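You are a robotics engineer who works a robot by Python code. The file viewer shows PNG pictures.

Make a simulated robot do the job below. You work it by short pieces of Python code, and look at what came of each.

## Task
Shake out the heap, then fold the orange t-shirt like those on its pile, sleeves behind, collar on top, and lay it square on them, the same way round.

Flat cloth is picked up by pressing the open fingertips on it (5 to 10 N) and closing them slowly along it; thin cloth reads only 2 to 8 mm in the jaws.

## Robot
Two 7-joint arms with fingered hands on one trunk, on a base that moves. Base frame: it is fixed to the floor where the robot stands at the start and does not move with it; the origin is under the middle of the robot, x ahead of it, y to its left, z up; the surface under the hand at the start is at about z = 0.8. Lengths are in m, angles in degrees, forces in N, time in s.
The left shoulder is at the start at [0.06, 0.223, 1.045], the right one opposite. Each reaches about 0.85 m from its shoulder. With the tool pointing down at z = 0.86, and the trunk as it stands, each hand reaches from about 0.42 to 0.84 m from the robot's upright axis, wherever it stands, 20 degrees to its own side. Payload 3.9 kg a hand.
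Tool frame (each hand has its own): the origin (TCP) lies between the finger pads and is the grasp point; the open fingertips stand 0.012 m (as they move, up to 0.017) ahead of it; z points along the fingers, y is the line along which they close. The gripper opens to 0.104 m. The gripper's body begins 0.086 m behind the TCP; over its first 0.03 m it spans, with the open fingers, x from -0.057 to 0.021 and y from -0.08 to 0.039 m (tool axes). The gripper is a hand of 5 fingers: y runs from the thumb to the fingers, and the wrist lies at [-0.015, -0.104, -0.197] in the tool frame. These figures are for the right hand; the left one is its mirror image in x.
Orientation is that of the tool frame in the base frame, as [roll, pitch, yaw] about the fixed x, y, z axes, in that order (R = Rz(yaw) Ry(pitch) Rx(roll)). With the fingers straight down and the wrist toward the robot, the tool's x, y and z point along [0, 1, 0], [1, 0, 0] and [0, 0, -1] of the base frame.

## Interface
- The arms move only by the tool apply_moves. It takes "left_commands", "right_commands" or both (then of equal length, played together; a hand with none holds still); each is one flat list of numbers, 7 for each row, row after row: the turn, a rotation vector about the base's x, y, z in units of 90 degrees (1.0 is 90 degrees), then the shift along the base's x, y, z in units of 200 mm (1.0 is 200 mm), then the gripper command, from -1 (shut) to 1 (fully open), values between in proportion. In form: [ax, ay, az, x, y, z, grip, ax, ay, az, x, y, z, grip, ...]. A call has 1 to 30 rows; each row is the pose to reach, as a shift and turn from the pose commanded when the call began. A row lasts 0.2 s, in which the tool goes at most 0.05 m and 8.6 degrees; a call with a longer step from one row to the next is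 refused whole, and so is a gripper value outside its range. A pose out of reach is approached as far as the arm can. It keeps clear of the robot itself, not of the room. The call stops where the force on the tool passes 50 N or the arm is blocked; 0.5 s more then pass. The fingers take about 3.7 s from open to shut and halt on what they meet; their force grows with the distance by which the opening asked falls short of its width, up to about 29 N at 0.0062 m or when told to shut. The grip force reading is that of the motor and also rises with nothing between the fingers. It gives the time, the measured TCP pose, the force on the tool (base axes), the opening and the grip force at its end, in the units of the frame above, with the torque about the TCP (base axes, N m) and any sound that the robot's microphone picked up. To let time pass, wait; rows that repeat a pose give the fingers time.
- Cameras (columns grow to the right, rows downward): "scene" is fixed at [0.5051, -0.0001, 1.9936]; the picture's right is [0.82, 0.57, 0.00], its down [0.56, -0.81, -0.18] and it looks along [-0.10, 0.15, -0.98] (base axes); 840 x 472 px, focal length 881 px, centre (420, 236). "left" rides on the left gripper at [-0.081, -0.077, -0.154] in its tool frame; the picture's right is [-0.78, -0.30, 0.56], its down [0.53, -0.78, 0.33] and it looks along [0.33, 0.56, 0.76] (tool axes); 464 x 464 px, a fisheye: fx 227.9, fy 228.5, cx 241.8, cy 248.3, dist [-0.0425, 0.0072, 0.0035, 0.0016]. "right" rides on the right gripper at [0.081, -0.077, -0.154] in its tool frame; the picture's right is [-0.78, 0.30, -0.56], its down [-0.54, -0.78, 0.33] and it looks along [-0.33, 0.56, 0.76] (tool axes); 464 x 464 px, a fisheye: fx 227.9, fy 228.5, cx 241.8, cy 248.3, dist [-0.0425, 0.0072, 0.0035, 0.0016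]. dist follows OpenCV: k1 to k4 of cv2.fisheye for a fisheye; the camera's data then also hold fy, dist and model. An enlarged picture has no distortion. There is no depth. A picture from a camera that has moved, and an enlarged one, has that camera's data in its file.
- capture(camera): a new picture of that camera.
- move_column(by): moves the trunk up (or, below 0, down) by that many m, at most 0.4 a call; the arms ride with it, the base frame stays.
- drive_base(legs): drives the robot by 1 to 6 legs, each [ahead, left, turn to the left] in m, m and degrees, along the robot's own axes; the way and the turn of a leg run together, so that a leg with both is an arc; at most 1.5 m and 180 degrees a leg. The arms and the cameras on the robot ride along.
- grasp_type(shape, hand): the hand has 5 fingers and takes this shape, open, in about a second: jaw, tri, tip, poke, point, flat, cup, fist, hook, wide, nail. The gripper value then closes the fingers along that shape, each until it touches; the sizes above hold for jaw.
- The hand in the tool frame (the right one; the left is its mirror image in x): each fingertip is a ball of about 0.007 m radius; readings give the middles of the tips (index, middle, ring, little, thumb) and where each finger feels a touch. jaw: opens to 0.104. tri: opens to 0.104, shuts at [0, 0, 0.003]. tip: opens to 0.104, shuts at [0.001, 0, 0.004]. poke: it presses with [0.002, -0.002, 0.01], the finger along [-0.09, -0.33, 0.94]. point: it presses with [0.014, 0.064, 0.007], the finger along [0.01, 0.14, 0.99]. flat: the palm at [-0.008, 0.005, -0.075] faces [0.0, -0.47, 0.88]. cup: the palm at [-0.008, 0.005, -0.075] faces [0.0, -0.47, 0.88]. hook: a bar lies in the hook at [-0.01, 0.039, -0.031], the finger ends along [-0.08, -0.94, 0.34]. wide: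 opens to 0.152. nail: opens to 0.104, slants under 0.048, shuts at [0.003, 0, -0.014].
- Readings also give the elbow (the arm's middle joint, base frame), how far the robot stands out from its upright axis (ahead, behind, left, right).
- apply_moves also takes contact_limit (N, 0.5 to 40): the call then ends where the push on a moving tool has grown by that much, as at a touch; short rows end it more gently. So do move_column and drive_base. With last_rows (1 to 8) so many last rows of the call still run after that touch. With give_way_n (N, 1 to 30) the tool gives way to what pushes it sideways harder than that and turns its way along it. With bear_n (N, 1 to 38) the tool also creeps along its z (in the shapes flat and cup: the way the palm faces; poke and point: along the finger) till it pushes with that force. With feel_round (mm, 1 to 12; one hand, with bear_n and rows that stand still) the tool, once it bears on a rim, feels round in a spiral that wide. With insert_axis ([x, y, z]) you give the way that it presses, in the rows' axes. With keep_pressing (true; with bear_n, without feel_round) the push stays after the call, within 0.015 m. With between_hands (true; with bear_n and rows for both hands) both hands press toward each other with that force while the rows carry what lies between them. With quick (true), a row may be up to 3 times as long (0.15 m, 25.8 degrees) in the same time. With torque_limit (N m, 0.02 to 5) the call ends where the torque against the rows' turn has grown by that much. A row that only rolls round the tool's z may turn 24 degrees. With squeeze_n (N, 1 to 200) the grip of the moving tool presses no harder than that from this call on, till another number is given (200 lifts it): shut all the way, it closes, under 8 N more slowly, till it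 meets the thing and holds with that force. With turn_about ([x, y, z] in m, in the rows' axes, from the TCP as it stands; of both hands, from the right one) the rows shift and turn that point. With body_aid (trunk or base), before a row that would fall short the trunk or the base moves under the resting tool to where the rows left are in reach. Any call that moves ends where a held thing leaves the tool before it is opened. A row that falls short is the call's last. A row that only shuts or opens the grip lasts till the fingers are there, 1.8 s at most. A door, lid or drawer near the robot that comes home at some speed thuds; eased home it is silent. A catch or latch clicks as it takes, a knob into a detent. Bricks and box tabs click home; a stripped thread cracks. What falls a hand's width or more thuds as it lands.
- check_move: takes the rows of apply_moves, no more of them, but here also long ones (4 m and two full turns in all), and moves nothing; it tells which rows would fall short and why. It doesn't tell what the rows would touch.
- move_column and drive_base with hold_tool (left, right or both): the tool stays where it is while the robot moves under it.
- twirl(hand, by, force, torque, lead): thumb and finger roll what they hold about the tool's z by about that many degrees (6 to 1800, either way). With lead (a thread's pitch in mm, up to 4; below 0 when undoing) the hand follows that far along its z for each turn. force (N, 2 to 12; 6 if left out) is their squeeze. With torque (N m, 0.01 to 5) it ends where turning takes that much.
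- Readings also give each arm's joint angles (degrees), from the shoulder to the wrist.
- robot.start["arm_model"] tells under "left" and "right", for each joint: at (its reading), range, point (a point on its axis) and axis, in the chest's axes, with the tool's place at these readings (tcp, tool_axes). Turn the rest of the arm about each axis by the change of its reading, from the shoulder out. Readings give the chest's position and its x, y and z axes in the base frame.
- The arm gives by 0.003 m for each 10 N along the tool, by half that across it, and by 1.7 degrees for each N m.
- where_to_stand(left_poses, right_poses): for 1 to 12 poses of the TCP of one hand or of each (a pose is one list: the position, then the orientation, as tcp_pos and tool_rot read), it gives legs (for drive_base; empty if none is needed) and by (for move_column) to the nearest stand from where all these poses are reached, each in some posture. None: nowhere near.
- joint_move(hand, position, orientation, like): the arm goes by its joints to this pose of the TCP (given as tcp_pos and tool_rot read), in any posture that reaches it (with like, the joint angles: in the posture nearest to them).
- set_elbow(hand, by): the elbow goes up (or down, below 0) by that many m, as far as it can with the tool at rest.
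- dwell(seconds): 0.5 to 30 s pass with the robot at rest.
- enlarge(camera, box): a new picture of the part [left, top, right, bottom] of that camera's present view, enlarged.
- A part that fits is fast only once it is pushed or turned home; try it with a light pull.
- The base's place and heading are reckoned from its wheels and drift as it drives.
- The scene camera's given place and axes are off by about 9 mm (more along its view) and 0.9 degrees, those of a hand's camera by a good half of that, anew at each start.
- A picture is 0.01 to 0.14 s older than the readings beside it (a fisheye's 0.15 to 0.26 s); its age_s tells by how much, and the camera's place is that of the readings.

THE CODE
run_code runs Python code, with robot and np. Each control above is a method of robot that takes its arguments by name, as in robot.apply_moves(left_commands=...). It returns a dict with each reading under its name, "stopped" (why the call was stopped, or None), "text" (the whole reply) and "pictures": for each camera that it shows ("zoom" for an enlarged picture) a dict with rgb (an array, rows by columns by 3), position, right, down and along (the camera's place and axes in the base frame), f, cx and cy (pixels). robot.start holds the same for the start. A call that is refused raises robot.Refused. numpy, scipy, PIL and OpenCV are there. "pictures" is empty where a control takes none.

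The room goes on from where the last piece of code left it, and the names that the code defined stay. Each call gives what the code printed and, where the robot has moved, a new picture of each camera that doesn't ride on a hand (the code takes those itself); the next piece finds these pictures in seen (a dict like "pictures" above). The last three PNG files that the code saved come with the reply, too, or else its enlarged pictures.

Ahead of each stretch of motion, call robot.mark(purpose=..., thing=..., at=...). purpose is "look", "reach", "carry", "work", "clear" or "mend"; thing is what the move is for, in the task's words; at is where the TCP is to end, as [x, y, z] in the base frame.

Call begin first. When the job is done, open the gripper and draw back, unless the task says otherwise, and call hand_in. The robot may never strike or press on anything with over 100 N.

Request:
begin()

```text
The code runs in /workdir/runs/start0.
time_s: 0.0
left_tcp_pos: [0.4544, 0.3178, 1.0692]
left_tool_rot: [-179.9, 0.0, 89.9]
left_ft_force: [0.0, 0.0, 0.0]
left_torque: [0.0, 0.0, 0.0]
left_gripper_width: 0.1038
left_finger_force: 0.1
left_shape: jaw
left_fingertips: [[-0.0063, 0.058, 0.0033], [0.0109, 0.0596, 0.0037], [0.0279, 0.0597, -0.0001], [0.043, 0.0578, -0.0186], [0.0002, -0.0593, 0.0019]]
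left_joint angles: [118.5, 68.7, -66.9, 113.3, 86.2, -97.9, 43.0]
left_elbow: [0.187, 0.521, 1.096]
right_tcp_pos: [0.4966, -0.0846, 1.0204]
right_tool_rot: [-179.9, 0.0, 90.0]
right_ft_force: [0.0, 0.0, 0.0]
right_torque: [0.0, 0.0, 0.0]
right_gripper_width: 0.1038
right_finger_force: 0.0
right_shape: jaw
right_fingertips: [[0.006, 0.0586, 0.0026], [-0.011, 0.059, 0.0041], [-0.0272, 0.0594, 0.0001], [-0.0426, 0.0569, -0.0194], [-0.0002, -0.0595, 0.0018]]
right_joint angles: [116.3, 32.9, -76.2, 110.4, -105.6, 97.9, -105.7]
right_elbow: [0.333, -0.385, 1.13]
trunk travel left (down, up): [-0.17, 0.221]
robot x, y, heading: [-0.0031, -0.0031, 0.0]
stands out: [0.57, 0.42, 0.6, 0.45]
chest position: [0.0223, 0.0011, 1.0515]
chest axes: [[0.9845, -0.0002, -0.1756], [0.0, 1.0, -0.0011], [0.1756, 0.001, 0.9845]]
at 0 s; pictures: scene
```

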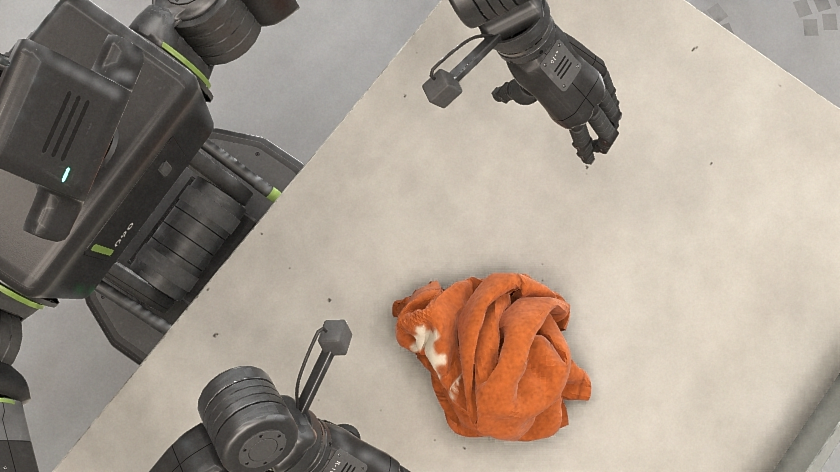

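```python
from PIL import Image
import numpy as np
print(robot.start.keys())
print(robot.start['arm_model'])
for c in ['left','right']:
    r=robot.capture(camera=c)
    p=r['pictures'][c]
    print({k:v for k,v in p.items() if k!='rgb'})
    Image.fromarray(p['rgb']).resize((928,928)).save(f'{c}.png')
print({k:v for k,v in robot.start['pictures']['scene'].items() if k!='rgb'})
r=robot.enlarge(camera='scene',box=[370,250,620,460])
Image.fromarray(r['pictures']['zoom']['rgb']).save('z.png')
```

```text
dict_keys(['stopped', 'text', 'time_s', 'left_tcp_pos', 'left_tool_rot', 'left_ft_force', 'left_torque', 'left_gripper_width', 'left_finger_force', 'left_shape', 'left_fingertips', 'left_joint angles', 'left_elbow', 'right_tcp_pos', 'right_tool_rot', 'right_ft_force', 'right_torque', 'right_gripper_width', 'right_finger_force', 'right_shape', 'right_fingertips', 'right_joint angles', 'right_elbow', 'trunk travel left (down, up)', 'robot x, y, heading', 'stands out', 'chest position', 'chest axes', 'pictures', 'arm_model'])
{'left': {'at': [118.51, 68.66, -66.88, 113.3, 86.16, -97.93, 42.96], 'range': [[-66.0, 170.0], [-23.0, 147.0], [-147.0, 147.0], [2.0, 144.0], [-164.0, 164.0], [-115.0, 115.0], [-172.0, 172.0]], 'point': [[0.0381, 0.1524, 0.0006], [0.0381, 0.2219, 0.0006], [0.0695, 0.3135, 0.0178], [0.154, 0.5203, 0.0731], [0.2022, 0.4693, 0.1427], [0.2828, 0.3302, 0.2709], [0.3231, 0.3303, 0.2335]], 'axis': [[0.0002, -1.0, -0.001], [-0.4788, -0.001, 0.8779], [-0.3194, -0.9313, -0.1752], [0.7615, -0.1421, -0.6324], [-0.3917, 0.6764, -0.6237], [-0.4643, -0.7306, -0.5007], [-0.7326, -0.0008, 0.6806]], 'slides': [False, False, False, False, False, False, False], 'tcp': [0.4202, 0.3155, 0.095], 'tool_axes': [[0.0007, 1.0, 0.0019], [0.9845, -0.001, 0.1755], [0.1755, 0.0018, -0.9845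]]}, 'right': {'at': [116.27, 32.9, -76.15, 110.42, -105.58, 97.93, -105.68], 'range': [[-66.0, 170.0], [-23.0, 147.0], [-147.0, 147.0], [2.0, 144.0], [-164.0, 164.0], [-115.0, 115.0], [-172.0, 172.0]], 'point': [[0.0381, -0.1546, 0.0002], [0.0382, -0.2242, 0.0002], [0.1121, -0.2776, 0.0368], [0.292, -0.3859, 0.1311], [0.3164, -0.2981, 0.1695], [0.3329, -0.1021, 0.2294], [0.3732, -0.102, 0.1919]], 'axis': [[0.0002, -1.0, -0.001], [0.4442, 0.001, -0.8959], [0.7524, -0.5434, 0.3724], [-0.5477, -0.2019, 0.8119], [0.0804, 0.9532, 0.2913], [-0.6551, 0.2708, -0.7054], [0.733, 0.0013, -0.6802]], 'slides': [False, False, False, False, False, False, False], 'tcp': [0.4705, -0.0868, 0.0536], 'tool_axes': [[-0.0006, 1.0, 0.0013], [0.9844, 0.0003, 0.176], [0.176, 0.0014, -0.9844]]}}
{'position': array([0.3782, 0.2372, 1.2227]), 'right': array([-0.2963, -0.7765, -0.5561]), 'down': array([-0.7776,  0.5343, -0.3316]), 'along': array([ 0.5546,  0.3342, -0.7621]), 'f': 227.9, 'cx': 241.8, 'cy': 248.3, 'fy': 228.5, 'dist': array([-0.0425,  0.0072,  0.0035,  0.0016]), 'model': 'fisheye', 'age_s': 0.173}
{'position': array([ 0.4207, -0.0041,  1.1745]), 'right': array([ 0.298 , -0.7751,  0.5571]), 'down': array([-0.7761, -0.5365, -0.3313]), 'along': array([ 0.5558, -0.3336, -0.7615]), 'f': 227.9, 'cx': 241.8, 'cy': 248.3, 'fy': 228.5, 'dist': array([-0.0425,  0.0072,  0.0035,  0.0016]), 'model': 'fisheye', 'age_s': 0.2}
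{'position': array([ 5.0510e-01, -1.0000e-04,  1.9936e+00]), 'right': array([0.8212, 0.5707, 0.    ]), 'down': array([ 0.5615, -0.808 , -0.1786]), 'along': array([-0.1019,  0.1466, -0.9839]), 'f': 880.8, 'cx': 420.0, 'cy': 236.0, 'age_s': 0.085}
at 0 s; pictures: left.png, right.png, z.png
```

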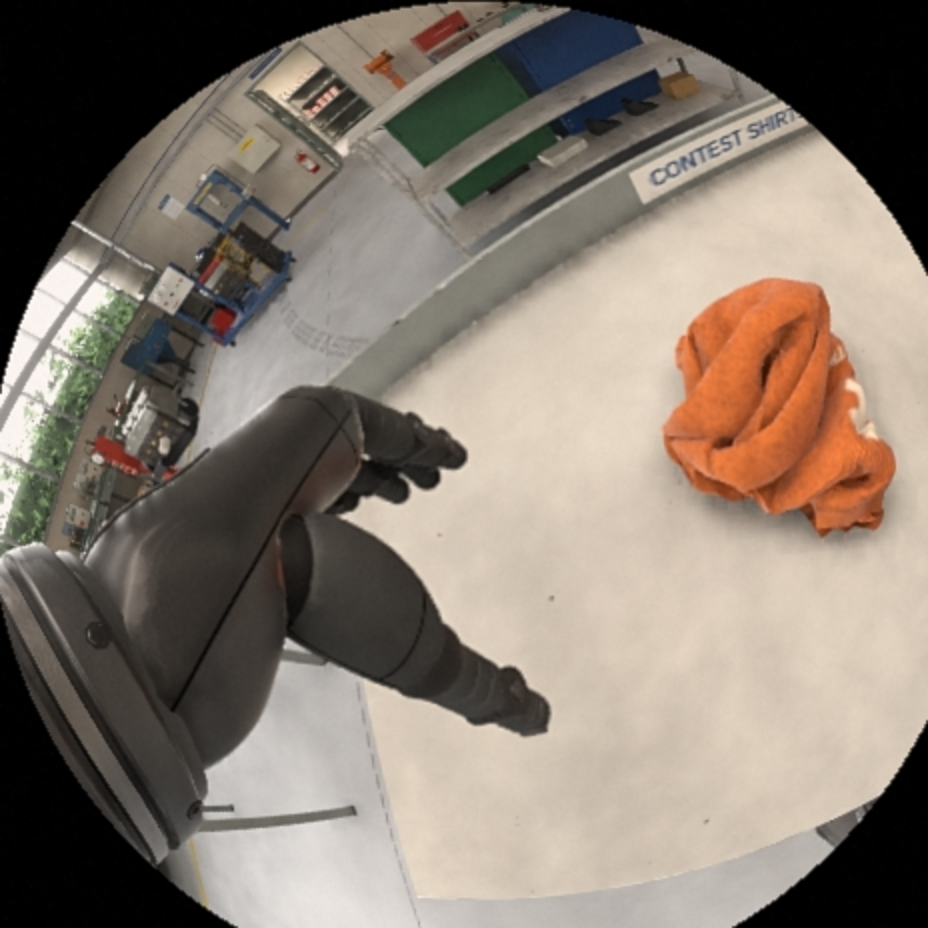

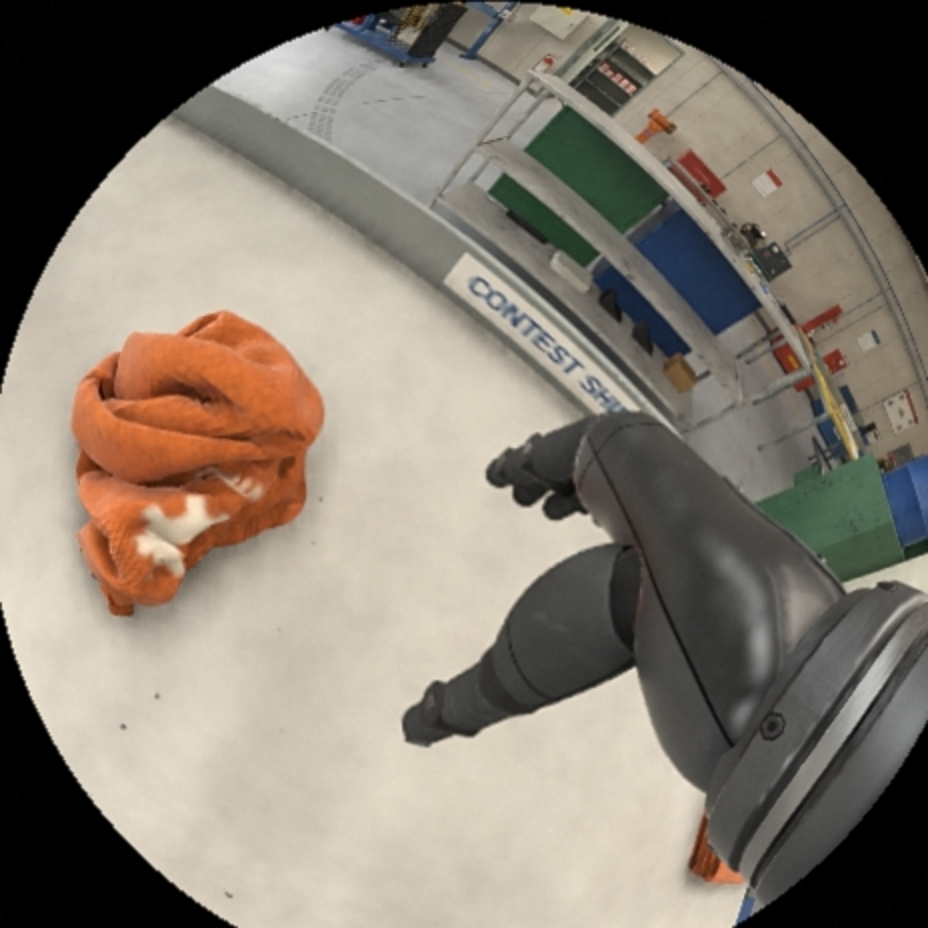

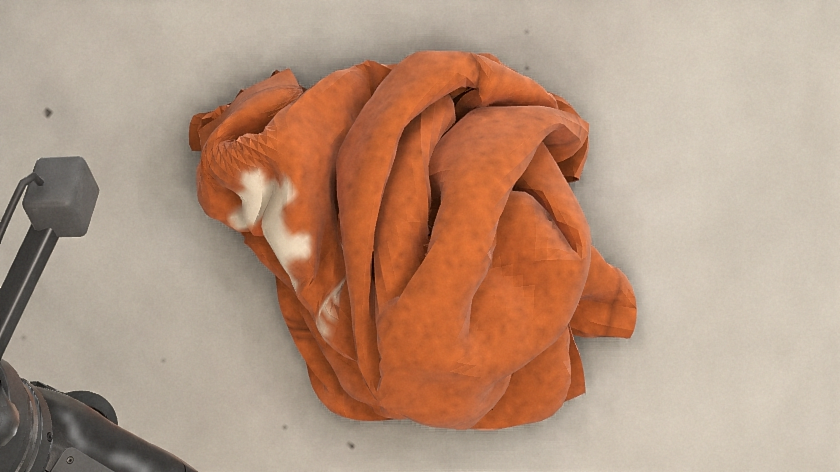

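```python
import cv2
from scipy.spatial.transform import Rotation as Rot
def proj(p,P):
    P=np.asarray(P,float); d=P-p['position']
    x=d@p['right']; y=d@p['down']; z=d@p['along']
    if p.get('model')=='fisheye':
        r=np.hypot(x,y); th=np.arctan2(r,z); k=p['dist']
        td=th*(1+k[0]*th**2+k[1]*th**4+k[2]*th**6+k[3]*th**8)
        s=td/np.maximum(r,1e-9)
        u=p['f']*x*s+p['cx']; v=p['fy']*y*s+p['cy']
        u=np.where(th>1.3,-1e4,u)
    else:
        u=p['f']*x/z+p['cx']; v=p.get('fy',p['f'])*y/z+p['cy']
        u=np.where(z<=0,-1e4,u)
    return np.stack([u,v],-1)
def ray(p,u,v):
    x=(u-p['cx'])/p['f']; y=(v-p['cy'])/p.get('fy',p['f'])
    if p.get('model')=='fisheye':
        td=np.hypot(x,y); th=td; k=p['dist']
        for _ in range(20):
            th=td/(1+k[0]*th**2+k[1]*th**4+k[2]*th**6+k[3]*th**8)
        s=np.sin(th)/max(td,1e-9); d=p['right']*x*s+p['down']*y*s+p['along']*np.cos(th)
    else:
        d=p['right']*x+p['down']*y+p['along']
    return d/np.linalg.norm(d)
def onz(p,u,v,z=0.8):
    d=ray(p,u,v); return p['position']+d*(z-p['position'][2])/d[2]
def tri(obs):
    A=np.zeros((3,3));b=np.zeros(3)
    for p,u,v in obs:
        d=ray(p,u,v);M=np.eye(3)-np.outer(d,d);A+=M;b+=M@p['position']
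    X=np.linalg.solve(A,b)
    return X,[float(np.linalg.norm(np.cross(X-p['position'],ray(p,u,v)))) for p,u,v in obs]
def top(p,xr=(0.2,1.15),yr=(-0.9,0.7),z=0.8,res=0.0015,name=None,grid=0.1):
    xs=np.arange(xr[1],xr[0],-res); ys=np.arange(yr[1],yr[0],-res)
    X,Y=np.meshgrid(xs,ys,indexing='ij')
    uv=proj(p,np.stack([X,Y,np.full_like(X,z)],-1)).astype(np.float32)
    im=cv2.remap(np.ascontiguousarray(p['rgb']),uv[...,0],uv[...,1],cv2.INTER_CUBIC)
    if grid:
        ov=im.copy()
        for x in np.arange(np.ceil(xr[0]/grid)*grid,xr[1],grid):
            r=int(round((xr[1]-x)/res)); cv2.line(ov,(0,r),(im.shape[1],r),(0,90,255),1)
        for y in np.arange(np.ceil(yr[0]/grid)*grid,yr[1],grid):
            c=int(round((yr[1]-y)/res)); cv2.line(ov,(c,0),(c,im.shape[0]),(0,90,255),1)
        im=cv2.addWeighted(im,0.7,ov,0.3,0)
        for x in np.arange(np.ceil(xr[0]/grid)*grid,xr[1],grid):
            r=int(round((xr[1]-x)/res)); cv2.putText(im,f'{x:.2f}',(2,r-2),0,0.4,(0,0,255),1)
        for y in np.arange(np.ceil(yr[0]/grid)*grid,yr[1],grid):
            c=int(round((yr[1]-y)/res)); cv2.putText(im,f'{y:.2f}',(c+2,12),0,0.4,(0,0,255),1)
    if name: Image.fromarray(im).save(name)
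    return im
def cap(c): return robot.capture(camera=c)['pictures'][c]
S0=cap('scene');L0=cap('left');R0=cap('right')
top(S0,name='a.png');top(L0,name='b.png');top(R0,name='c.png')
```

```text
at 0 s; pictures: a.png, b.png, c.png
```

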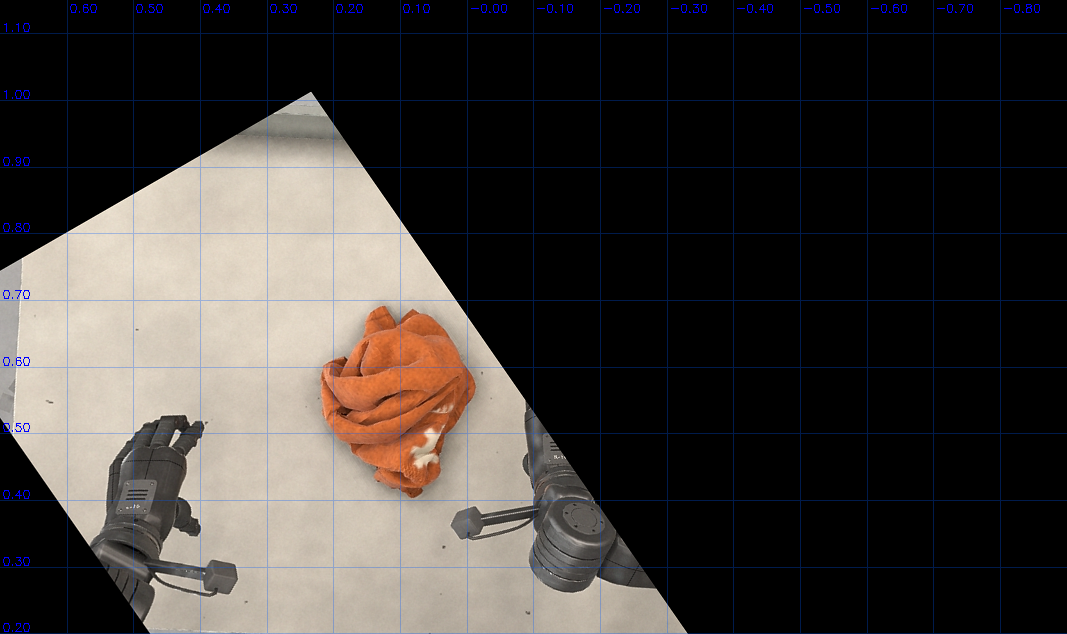

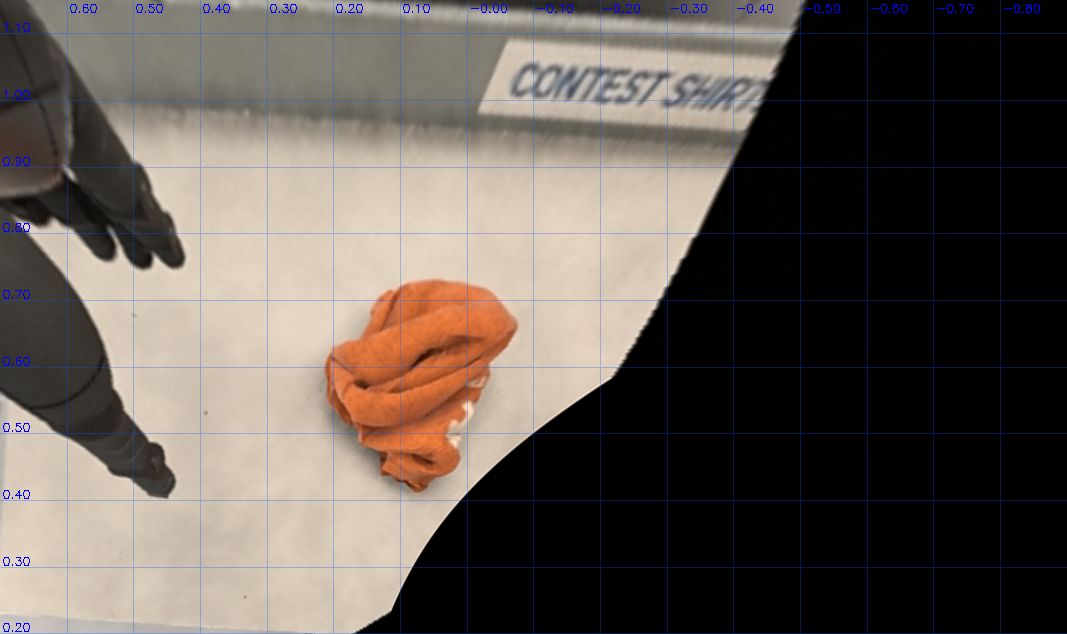

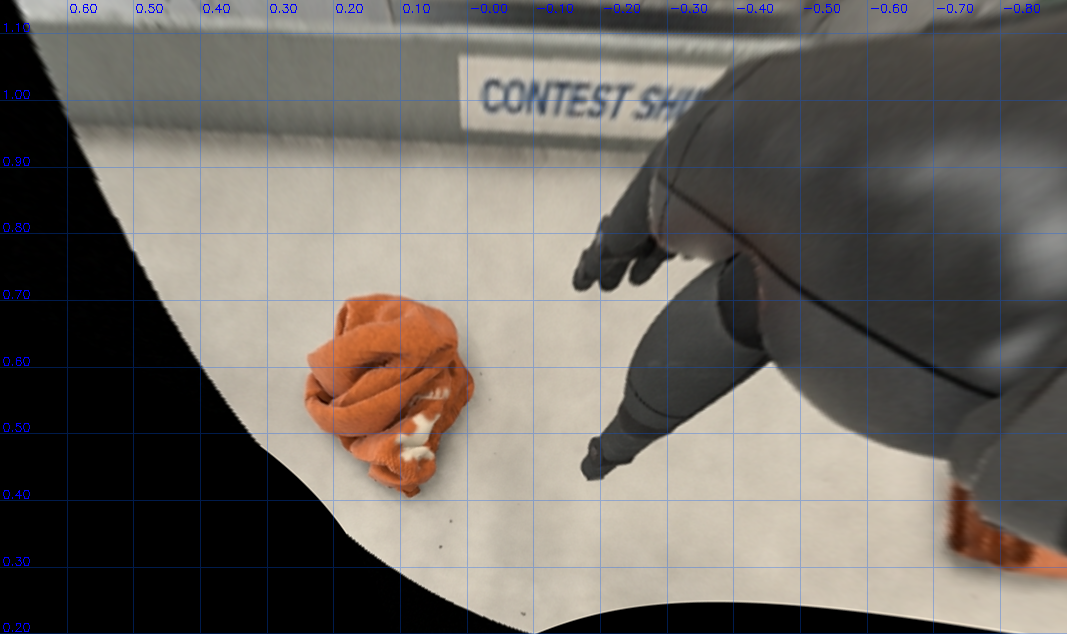

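```python
def zoom(c,box,name=None):
    p=robot.enlarge(camera=c,box=[int(b) for b in box])['pictures']['zoom']
    if name: Image.fromarray(p['rgb']).save(name)
    return p
Z1=zoom('scene',[370,270,510,360],'a.png')
Z2=zoom('right',[20,210,140,330],'b.png')
Z3=zoom('left',[360,180,460,280],'c.png')
print(Z1['rgb'].shape,Z2['rgb'].shape)
```

```text
(472, 840, 3) (464, 464, 3)
at 0 s; pictures: a.png, b.png, c.png
```

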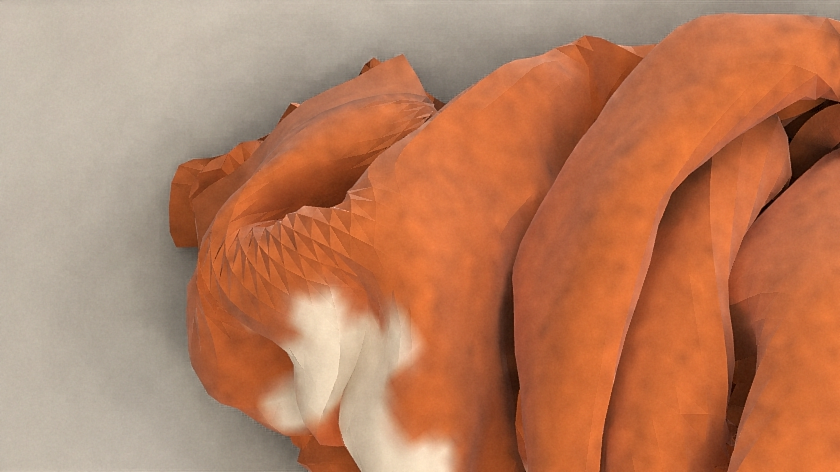

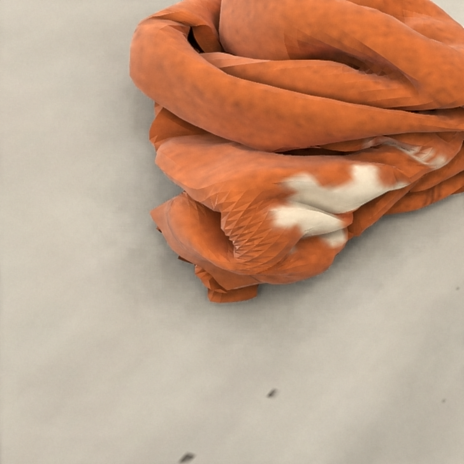

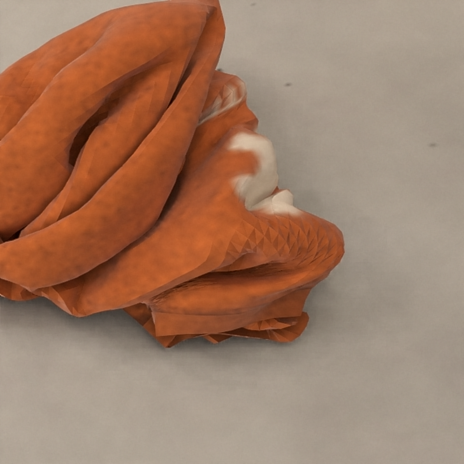

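```python
from scipy.spatial.transform import Slerp
from scipy.interpolate import PchipInterpolator, CubicSpline
ST={'r':robot.start}
GR={'left':1.0,'right':1.0}
def pose(h):
    r=ST['r']; return np.array(r[h+'_tcp_pos'],float),Rot.from_euler('xyz',r[h+'_tool_rot'],degrees=True)
RD=Rot.from_matrix(np.array([[0,1,0],[1,0,0],[0,0,-1.]]).T)
def ori(yaw=0,pitch=0,roll=0):
    # pitch>0: fingers tip forward (away from wrist side), roll about the hand's forward axis; then yaw
    return Rot.from_euler('z',yaw,degrees=True)*Rot.from_euler('x',roll,degrees=True)*Rot.from_euler('y',-pitch,degrees=True)*RD
def g_of(w): return float(np.clip(w/0.104*2-1,-1,1))
def show(r,keys=('tcp_pos','tool_rot','ft_force','gripper_width','finger_force')):
    print('t',r.get('time_s'),'stopped:',r.get('stopped'))
    for h in ('left','right'):
        print(' ',h,*[f"{k}={r.get(h+'_'+k)}" for k in keys])
def upd(r):
    ST['r']=r; return r
def curve(h,wps,N=400):
    p0,R0=pose(h)
    P=[p0];Rs=[R0];G=[GR[h]]
    for w in wps:
        P.append(np.array(w[0],float) if w[0] is not None else P[-1]); Rs.append(w[1] if len(w)>1 and w[1] is not None else Rs[-1]); G.append(w[2] if len(w)>2 and w[2] is not None else G[-1])
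    P=np.array(P); RV=np.array([(r*R0.inv()).as_rotvec() for r in Rs])
    seg=np.array([max(np.linalg.norm(P[i+1]-P[i])/0.05,np.degrees((Rs[i+1]*Rs[i].inv()).magnitude())/8.6,1e-3) for i in range(len(P)-1)])
    return P,RV,np.array(G),seg,p0
def plan(L=None,R=None,speed=0.8,n=None,ease=True,seg=None):
    cs={h:curve(h,w) for h,w in (('left',L),('right',R)) if w}
    if seg is None and len(cs)==2 and len(L)==len(R): seg=np.maximum(cs['left'][3],cs['right'][3])
    def rows(h,n):
        P,RV,G,sg,p0=cs[h]
        if seg is not None: sg=np.array(seg,float)
        t=np.r_[0,np.cumsum(sg)]/sg.sum()
        u=np.arange(1,n+1)/n
        if ease:
            a=min(0.3,2.0/n) ; v=1/(1-a)
            u=np.where(u<a,v*u*u/(2*a),np.where(u>1-a,1-v*(1-u)**2/(2*a),v*(u-a/2)))
        p=PchipInterpolator(t,P)(u); rv=PchipInterpolator(t,RV)(u); g=PchipInterpolator(t,G)(u)
        return np.c_[rv/(np.pi/2),(p-p0)/0.2,np.clip(g,-1,1)]
    def ok(A):
        B=np.vstack([np.zeros(7),A]); d=np.linalg.norm(np.diff(B[:,3:6],axis=0),axis=1).max()*0.2
        r=Rot.from_rotvec(B[:,:3]*np.pi/2); a=np.degrees((r[1:]*r[:-1].inv()).magnitude()).max()
        return d<=0.0495*speed and a<=8.5*min(1,speed*1.2)
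    if n is None:
        n=1
        while not all(ok(rows(h,n)) for h in cs): n+=1
    return {h:rows(h,n) for h in cs}
def rebase(A,k):
    # rows after k, relative to row k-1
    if k==0: return A.copy()
    B=A[k:].copy(); r0=Rot.from_rotvec(A[k-1,:3]*np.pi/2)
    B[:,:3]=(Rot.from_rotvec(B[:,:3]*np.pi/2)*r0.inv()).as_rotvec()/(np.pi/2); B[:,3:6]-=A[k-1,3:6]
    return B
def play(pl,quiet=False,**kw):
    n=len(next(iter(pl.values()))); k=0
    parts=int(np.ceil(n/30)); step=int(np.ceil(n/parts))
    while k<n:
        a={h+'_commands':[float(x) for x in rebase(A,k)[:step].ravel()] for h,A in pl.items()}
        r=upd(robot.apply_moves(**a,**kw))
        for h,A in pl.items(): GR[h]=float(A[min(k+step,n)-1,6])
        k+=step
        if r['stopped']: break
    if not quiet: show(r)
    return r
def chk(pl):
    n=len(next(iter(pl.values()))); idx=np.unique(np.round(np.linspace(0,n-1,min(n,30))).astype(int))
    r=robot.check_move(**{h+'_commands':[float(x) for x in A[idx].ravel()] for h,A in pl.items()})
    print(n,'rows:',r['text']); return r
print(ori().as_euler('xyz',degrees=True), ori(pitch=30).apply([0,0,1]))
pl=plan(R=[((0.30,-0.66,1.12),ori(yaw=-60))])
chk(pl)
```

```text
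[180.   0.  90.] [ 0.5        0.        -0.8660254]
18 rows: right hand would fall short: row 13, 14, 15, 16, 17, 18 (row 13: joint 1, 6 at its end (1 is at the shoulder); short by 0.035 m and 3.0 degrees; another posture of the arm reaches the last pose; with body_aid the robot looks for a place from which the rows are in reach)
right fingertips at the last pose, as now bent (base frame): [[0.333, -0.708, 1.118], [0.319, -0.718, 1.117], [0.304, -0.726, 1.121], [0.29, -0.732, 1.14], [0.269, -0.61, 1.119]]
at 0 s; pictures: scene
```

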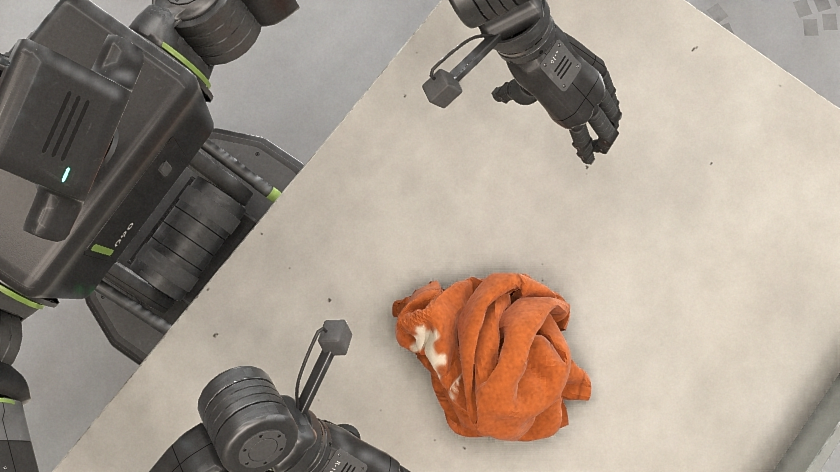

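```python
for p,o in [((0.32,-0.66,1.10),ori(yaw=-60,pitch=20)),((0.30,-0.66,1.05),ori(yaw=-55,pitch=10)),((0.33,-0.64,1.10),ori(yaw=-55,pitch=15)),((0.30,-0.72,1.10),ori(yaw=-50,pitch=15))]:
    chk(plan(R=[(p,o)]))
print(robot.start['text'])
```

```text
18 rows: every row is in reach
right fingertips at the last pose, as now bent (base frame): [[0.352, -0.706, 1.118], [0.338, -0.716, 1.117], [0.322, -0.723, 1.121], [0.305, -0.723, 1.138], [0.292, -0.614, 1.079]]
18 rows: every row is in reach
right fingertips at the last pose, as now bent (base frame): [[0.337, -0.705, 1.058], [0.324, -0.715, 1.057], [0.309, -0.725, 1.061], [0.294, -0.729, 1.08], [0.266, -0.614, 1.039]]
17 rows: every row is in reach
right fingertips at the last pose, as now bent (base frame): [[0.366, -0.684, 1.113], [0.353, -0.695, 1.112], [0.339, -0.704, 1.116], [0.322, -0.707, 1.134], [0.296, -0.595, 1.084]]
19 rows: every row is in reach
right fingertips at the last pose, as now bent (base frame): [[0.34, -0.761, 1.113], [0.328, -0.773, 1.112], [0.314, -0.783, 1.116], [0.298, -0.787, 1.134], [0.263, -0.678, 1.084]]
time_s: 0.0
left_tcp_pos: [0.4544, 0.3178, 1.0692]
left_tool_rot: [-179.9, 0.0, 89.9]
left_ft_force: [0.0, 0.0, 0.0]
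left_torque: [0.0, 0.0, 0.0]
left_gripper_width: 0.1038
left_finger_force: 0.1
left_shape: jaw
left_fingertips: [[-0.0063, 0.058, 0.0033], [0.0109, 0.0596, 0.0037], [0.0279, 0.0597, -0.0001], [0.043, 0.0578, -0.0186], [0.0002, -0.0593, 0.0019]]
left_joint angles: [118.5, 68.7, -66.9, 113.3, 86.2, -97.9, 43.0]
left_elbow: [0.187, 0.521, 1.096]
right_tcp_pos: [0.4966, -0.0846, 1.0204]
right_tool_rot: [-179.9, 0.0, 90.0]
right_ft_force: [0.0, 0.0, 0.0]
right_torque: [0.0, 0.0, 0.0]
right_gripper_width: 0.1038
right_finger_force: 0.0
right_shape: jaw
right_fingertips: [[0.006, 0.0586, 0.0026], [-0.011, 0.059, 0.0041], [-0.0272, 0.0594, 0.0001], [-0.0426, 0.0569, -0.0194], [-0.0002, -0.0595, 0.0018]]
right_joint angles: [116.3, 32.9, -76.2, 110.4, -105.6, 97.9, -105.7]
right_elbow: [0.333, -0.385, 1.13]
trunk travel left (down, up): [-0.17, 0.221]
robot x, y, heading: [-0.0031, -0.0031, 0.0]
stands out: [0.57, 0.42, 0.6, 0.45]
chest position: [0.0223, 0.0011, 1.0515]
chest axes: [[0.9845, -0.0002, -0.1756], [0.0, 1.0, -0.0011], [0.1756, 0.001, 0.9845]]
at 0 s; pictures: scene
```

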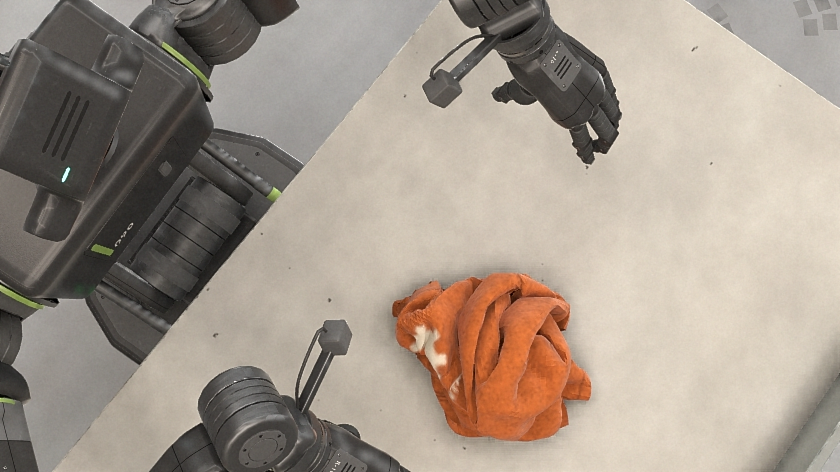

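```python
tgt=(0.30,-0.70,1.10)
pl=plan(R=[(tgt,ori(yaw=-58,pitch=16))])
chk(pl)
robot.mark(purpose='look',thing='pile of folded t-shirts',at=list(tgt))
play(pl)
R1=cap('right'); Image.fromarray(R1['rgb']).resize((928,928)).save('a.png')
top(R1,xr=(0.1,1.1),yr=(-1.6,-0.2),name='b.png')
```

```text
19 rows: every row is in reach
right fingertips at the last pose, as now bent (base frame): [[0.334, -0.746, 1.114], [0.32, -0.756, 1.113], [0.305, -0.764, 1.117], [0.289, -0.766, 1.135], [0.269, -0.653, 1.083]]
t 5.0 stopped: None
  left tcp_pos=[0.4536, 0.3159, 1.0703] tool_rot=[-179.9, 0.0, 89.9] ft_force=[0.3, -0.1, -0.2] gripper_width=0.1038 finger_force=0.0
  right tcp_pos=[0.2994, -0.7012, 1.1014] tool_rot=[164.1, 0.0, 32.1] ft_force=[0.5, 0.0, -0.1] gripper_width=0.1038 finger_force=0.1
at 5 s; pictures: scene, a.png, b.png
```

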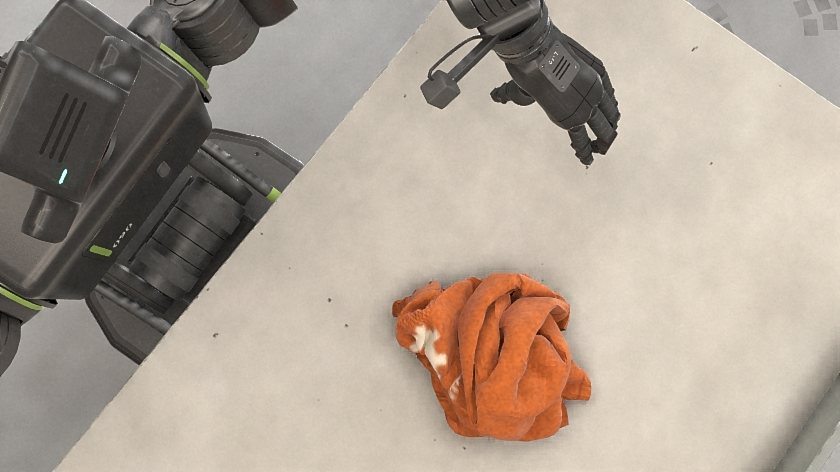

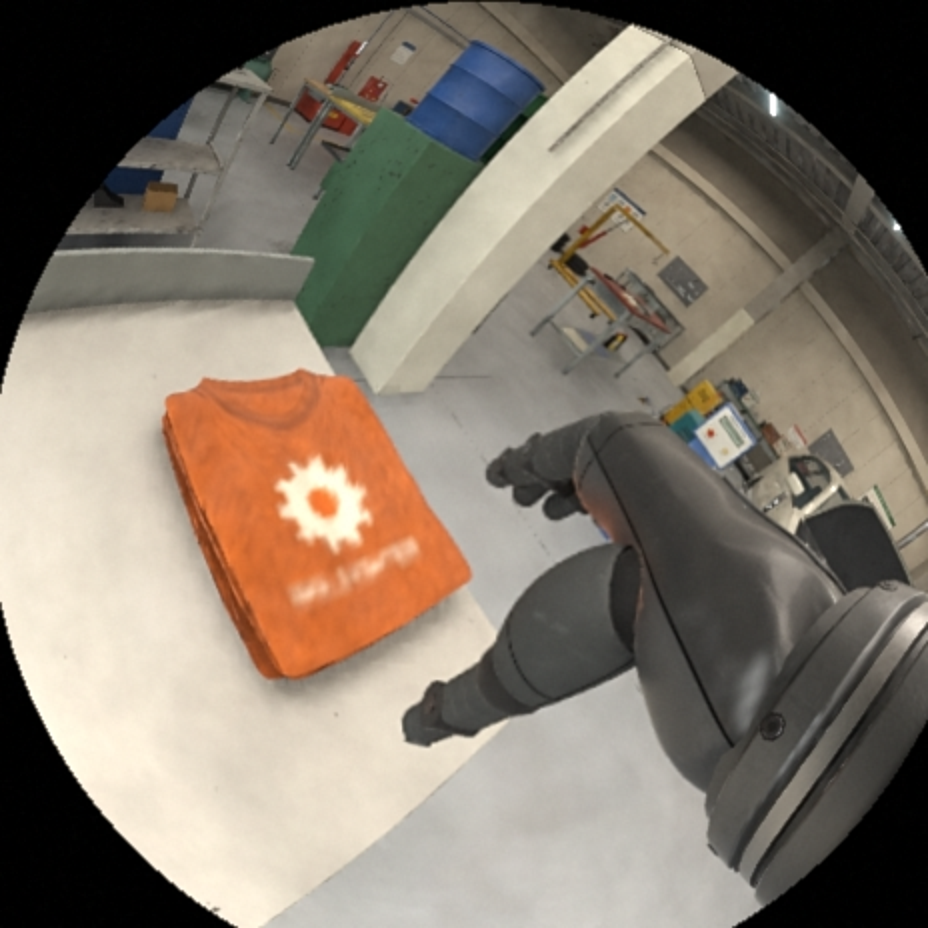

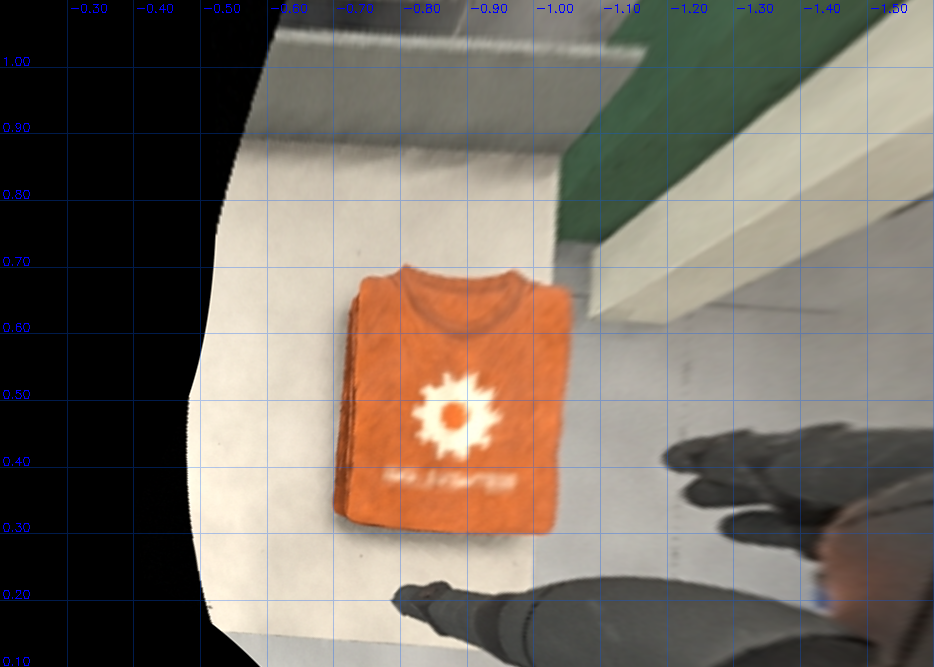

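```python
PZ=zoom('right',[70,165,250,345]); Image.fromarray(PZ['rgb']).resize((928,928),Image.LANCZOS).save('a.png')
PZ2=zoom('right',[95,275,175,355]); Image.fromarray(PZ2['rgb']).resize((928,928),Image.LANCZOS).save('b.png')
PZ3=zoom('right',[70,175,150,255]); Image.fromarray(PZ3['rgb']).resize((928,928),Image.LANCZOS).save('c.png')
print(R1['position'])
S1=cap('scene')
```

```text
[ 0.3074 -0.5602  1.2283]
at 5 s; pictures: a.png, b.png, c.png
```

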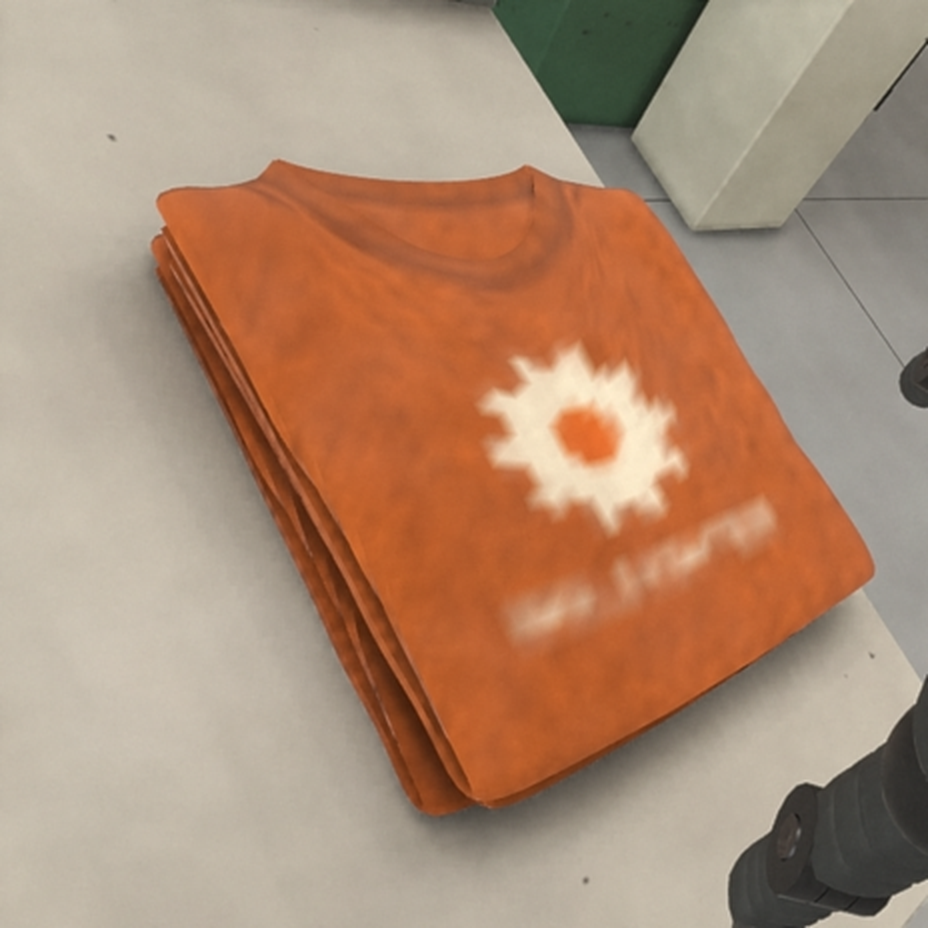

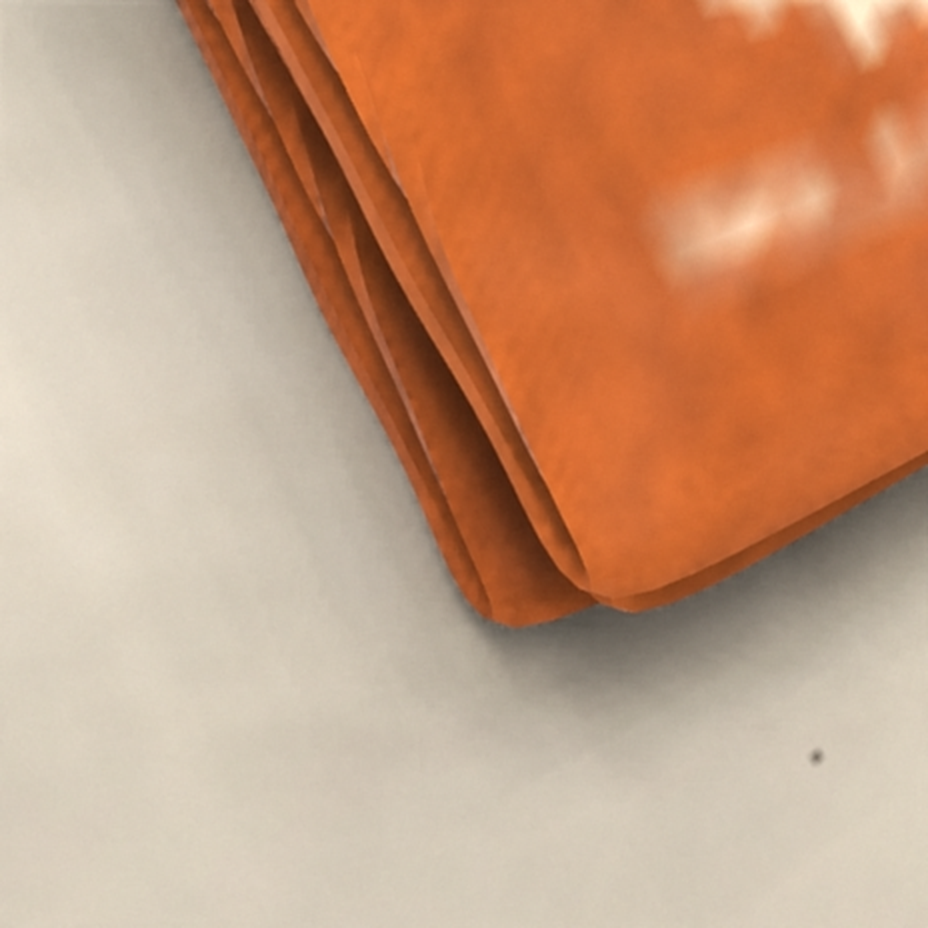

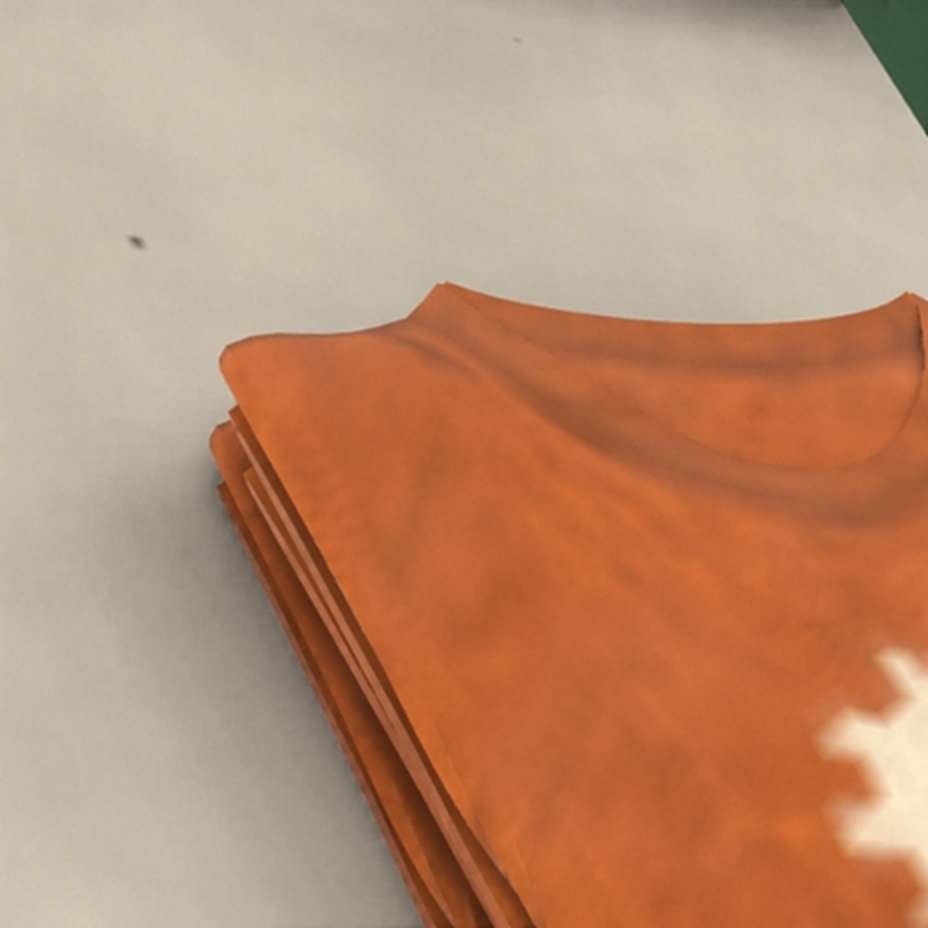

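```python
ZL=zoom('left',[325,130,465,270]); Image.fromarray(ZL['rgb']).resize((928,928),Image.LANCZOS).save('a.png')
ZL2=zoom('left',[355,205,432,282]); Image.fromarray(ZL2['rgb']).resize((928,928),Image.LANCZOS).save('b.png')
ZS=zoom('scene',[400,250,540,329]); Image.fromarray(ZS['rgb']).resize((1260,708),Image.LANCZOS).save('c.png')
```

```text
Traceback (most recent call last):
  File "code8", line 2, in <module>
    ZL=zoom('left',[325,130,465,270]); Image.fromarray(ZL['rgb']).resize((928,928),Image.LANCZOS).save('a.png')
  File "code3", line 3, in zoom
    p=robot.enlarge(camera=c,box=[int(b) for b in box])['pictures']['zoom']
      ~~~~~~~~~~~~~^^^^^^^^^^^^^^^^^^^^^^^^^^^^^^^^^^^^
Refused: 465 is not a number from 0 to 464
at 5 s; pictures: none, as the robot has not moved
```

```python
def save(p,name,s=2):
    a=p['rgb']; Image.fromarray(a).resize((int(a.shape[1]*s),int(a.shape[0]*s)),Image.LANCZOS).save(name)
ZL=zoom('left',[324,130,464,270]); save(ZL,'a.png')
ZL2=zoom('left',[355,205,432,282]); save(ZL2,'b.png')
ZS=zoom('scene',[400,250,540,329]); save(ZS,'c.png',1.5)
```

```text
at 5 s; pictures: a.png, b.png, c.png
```

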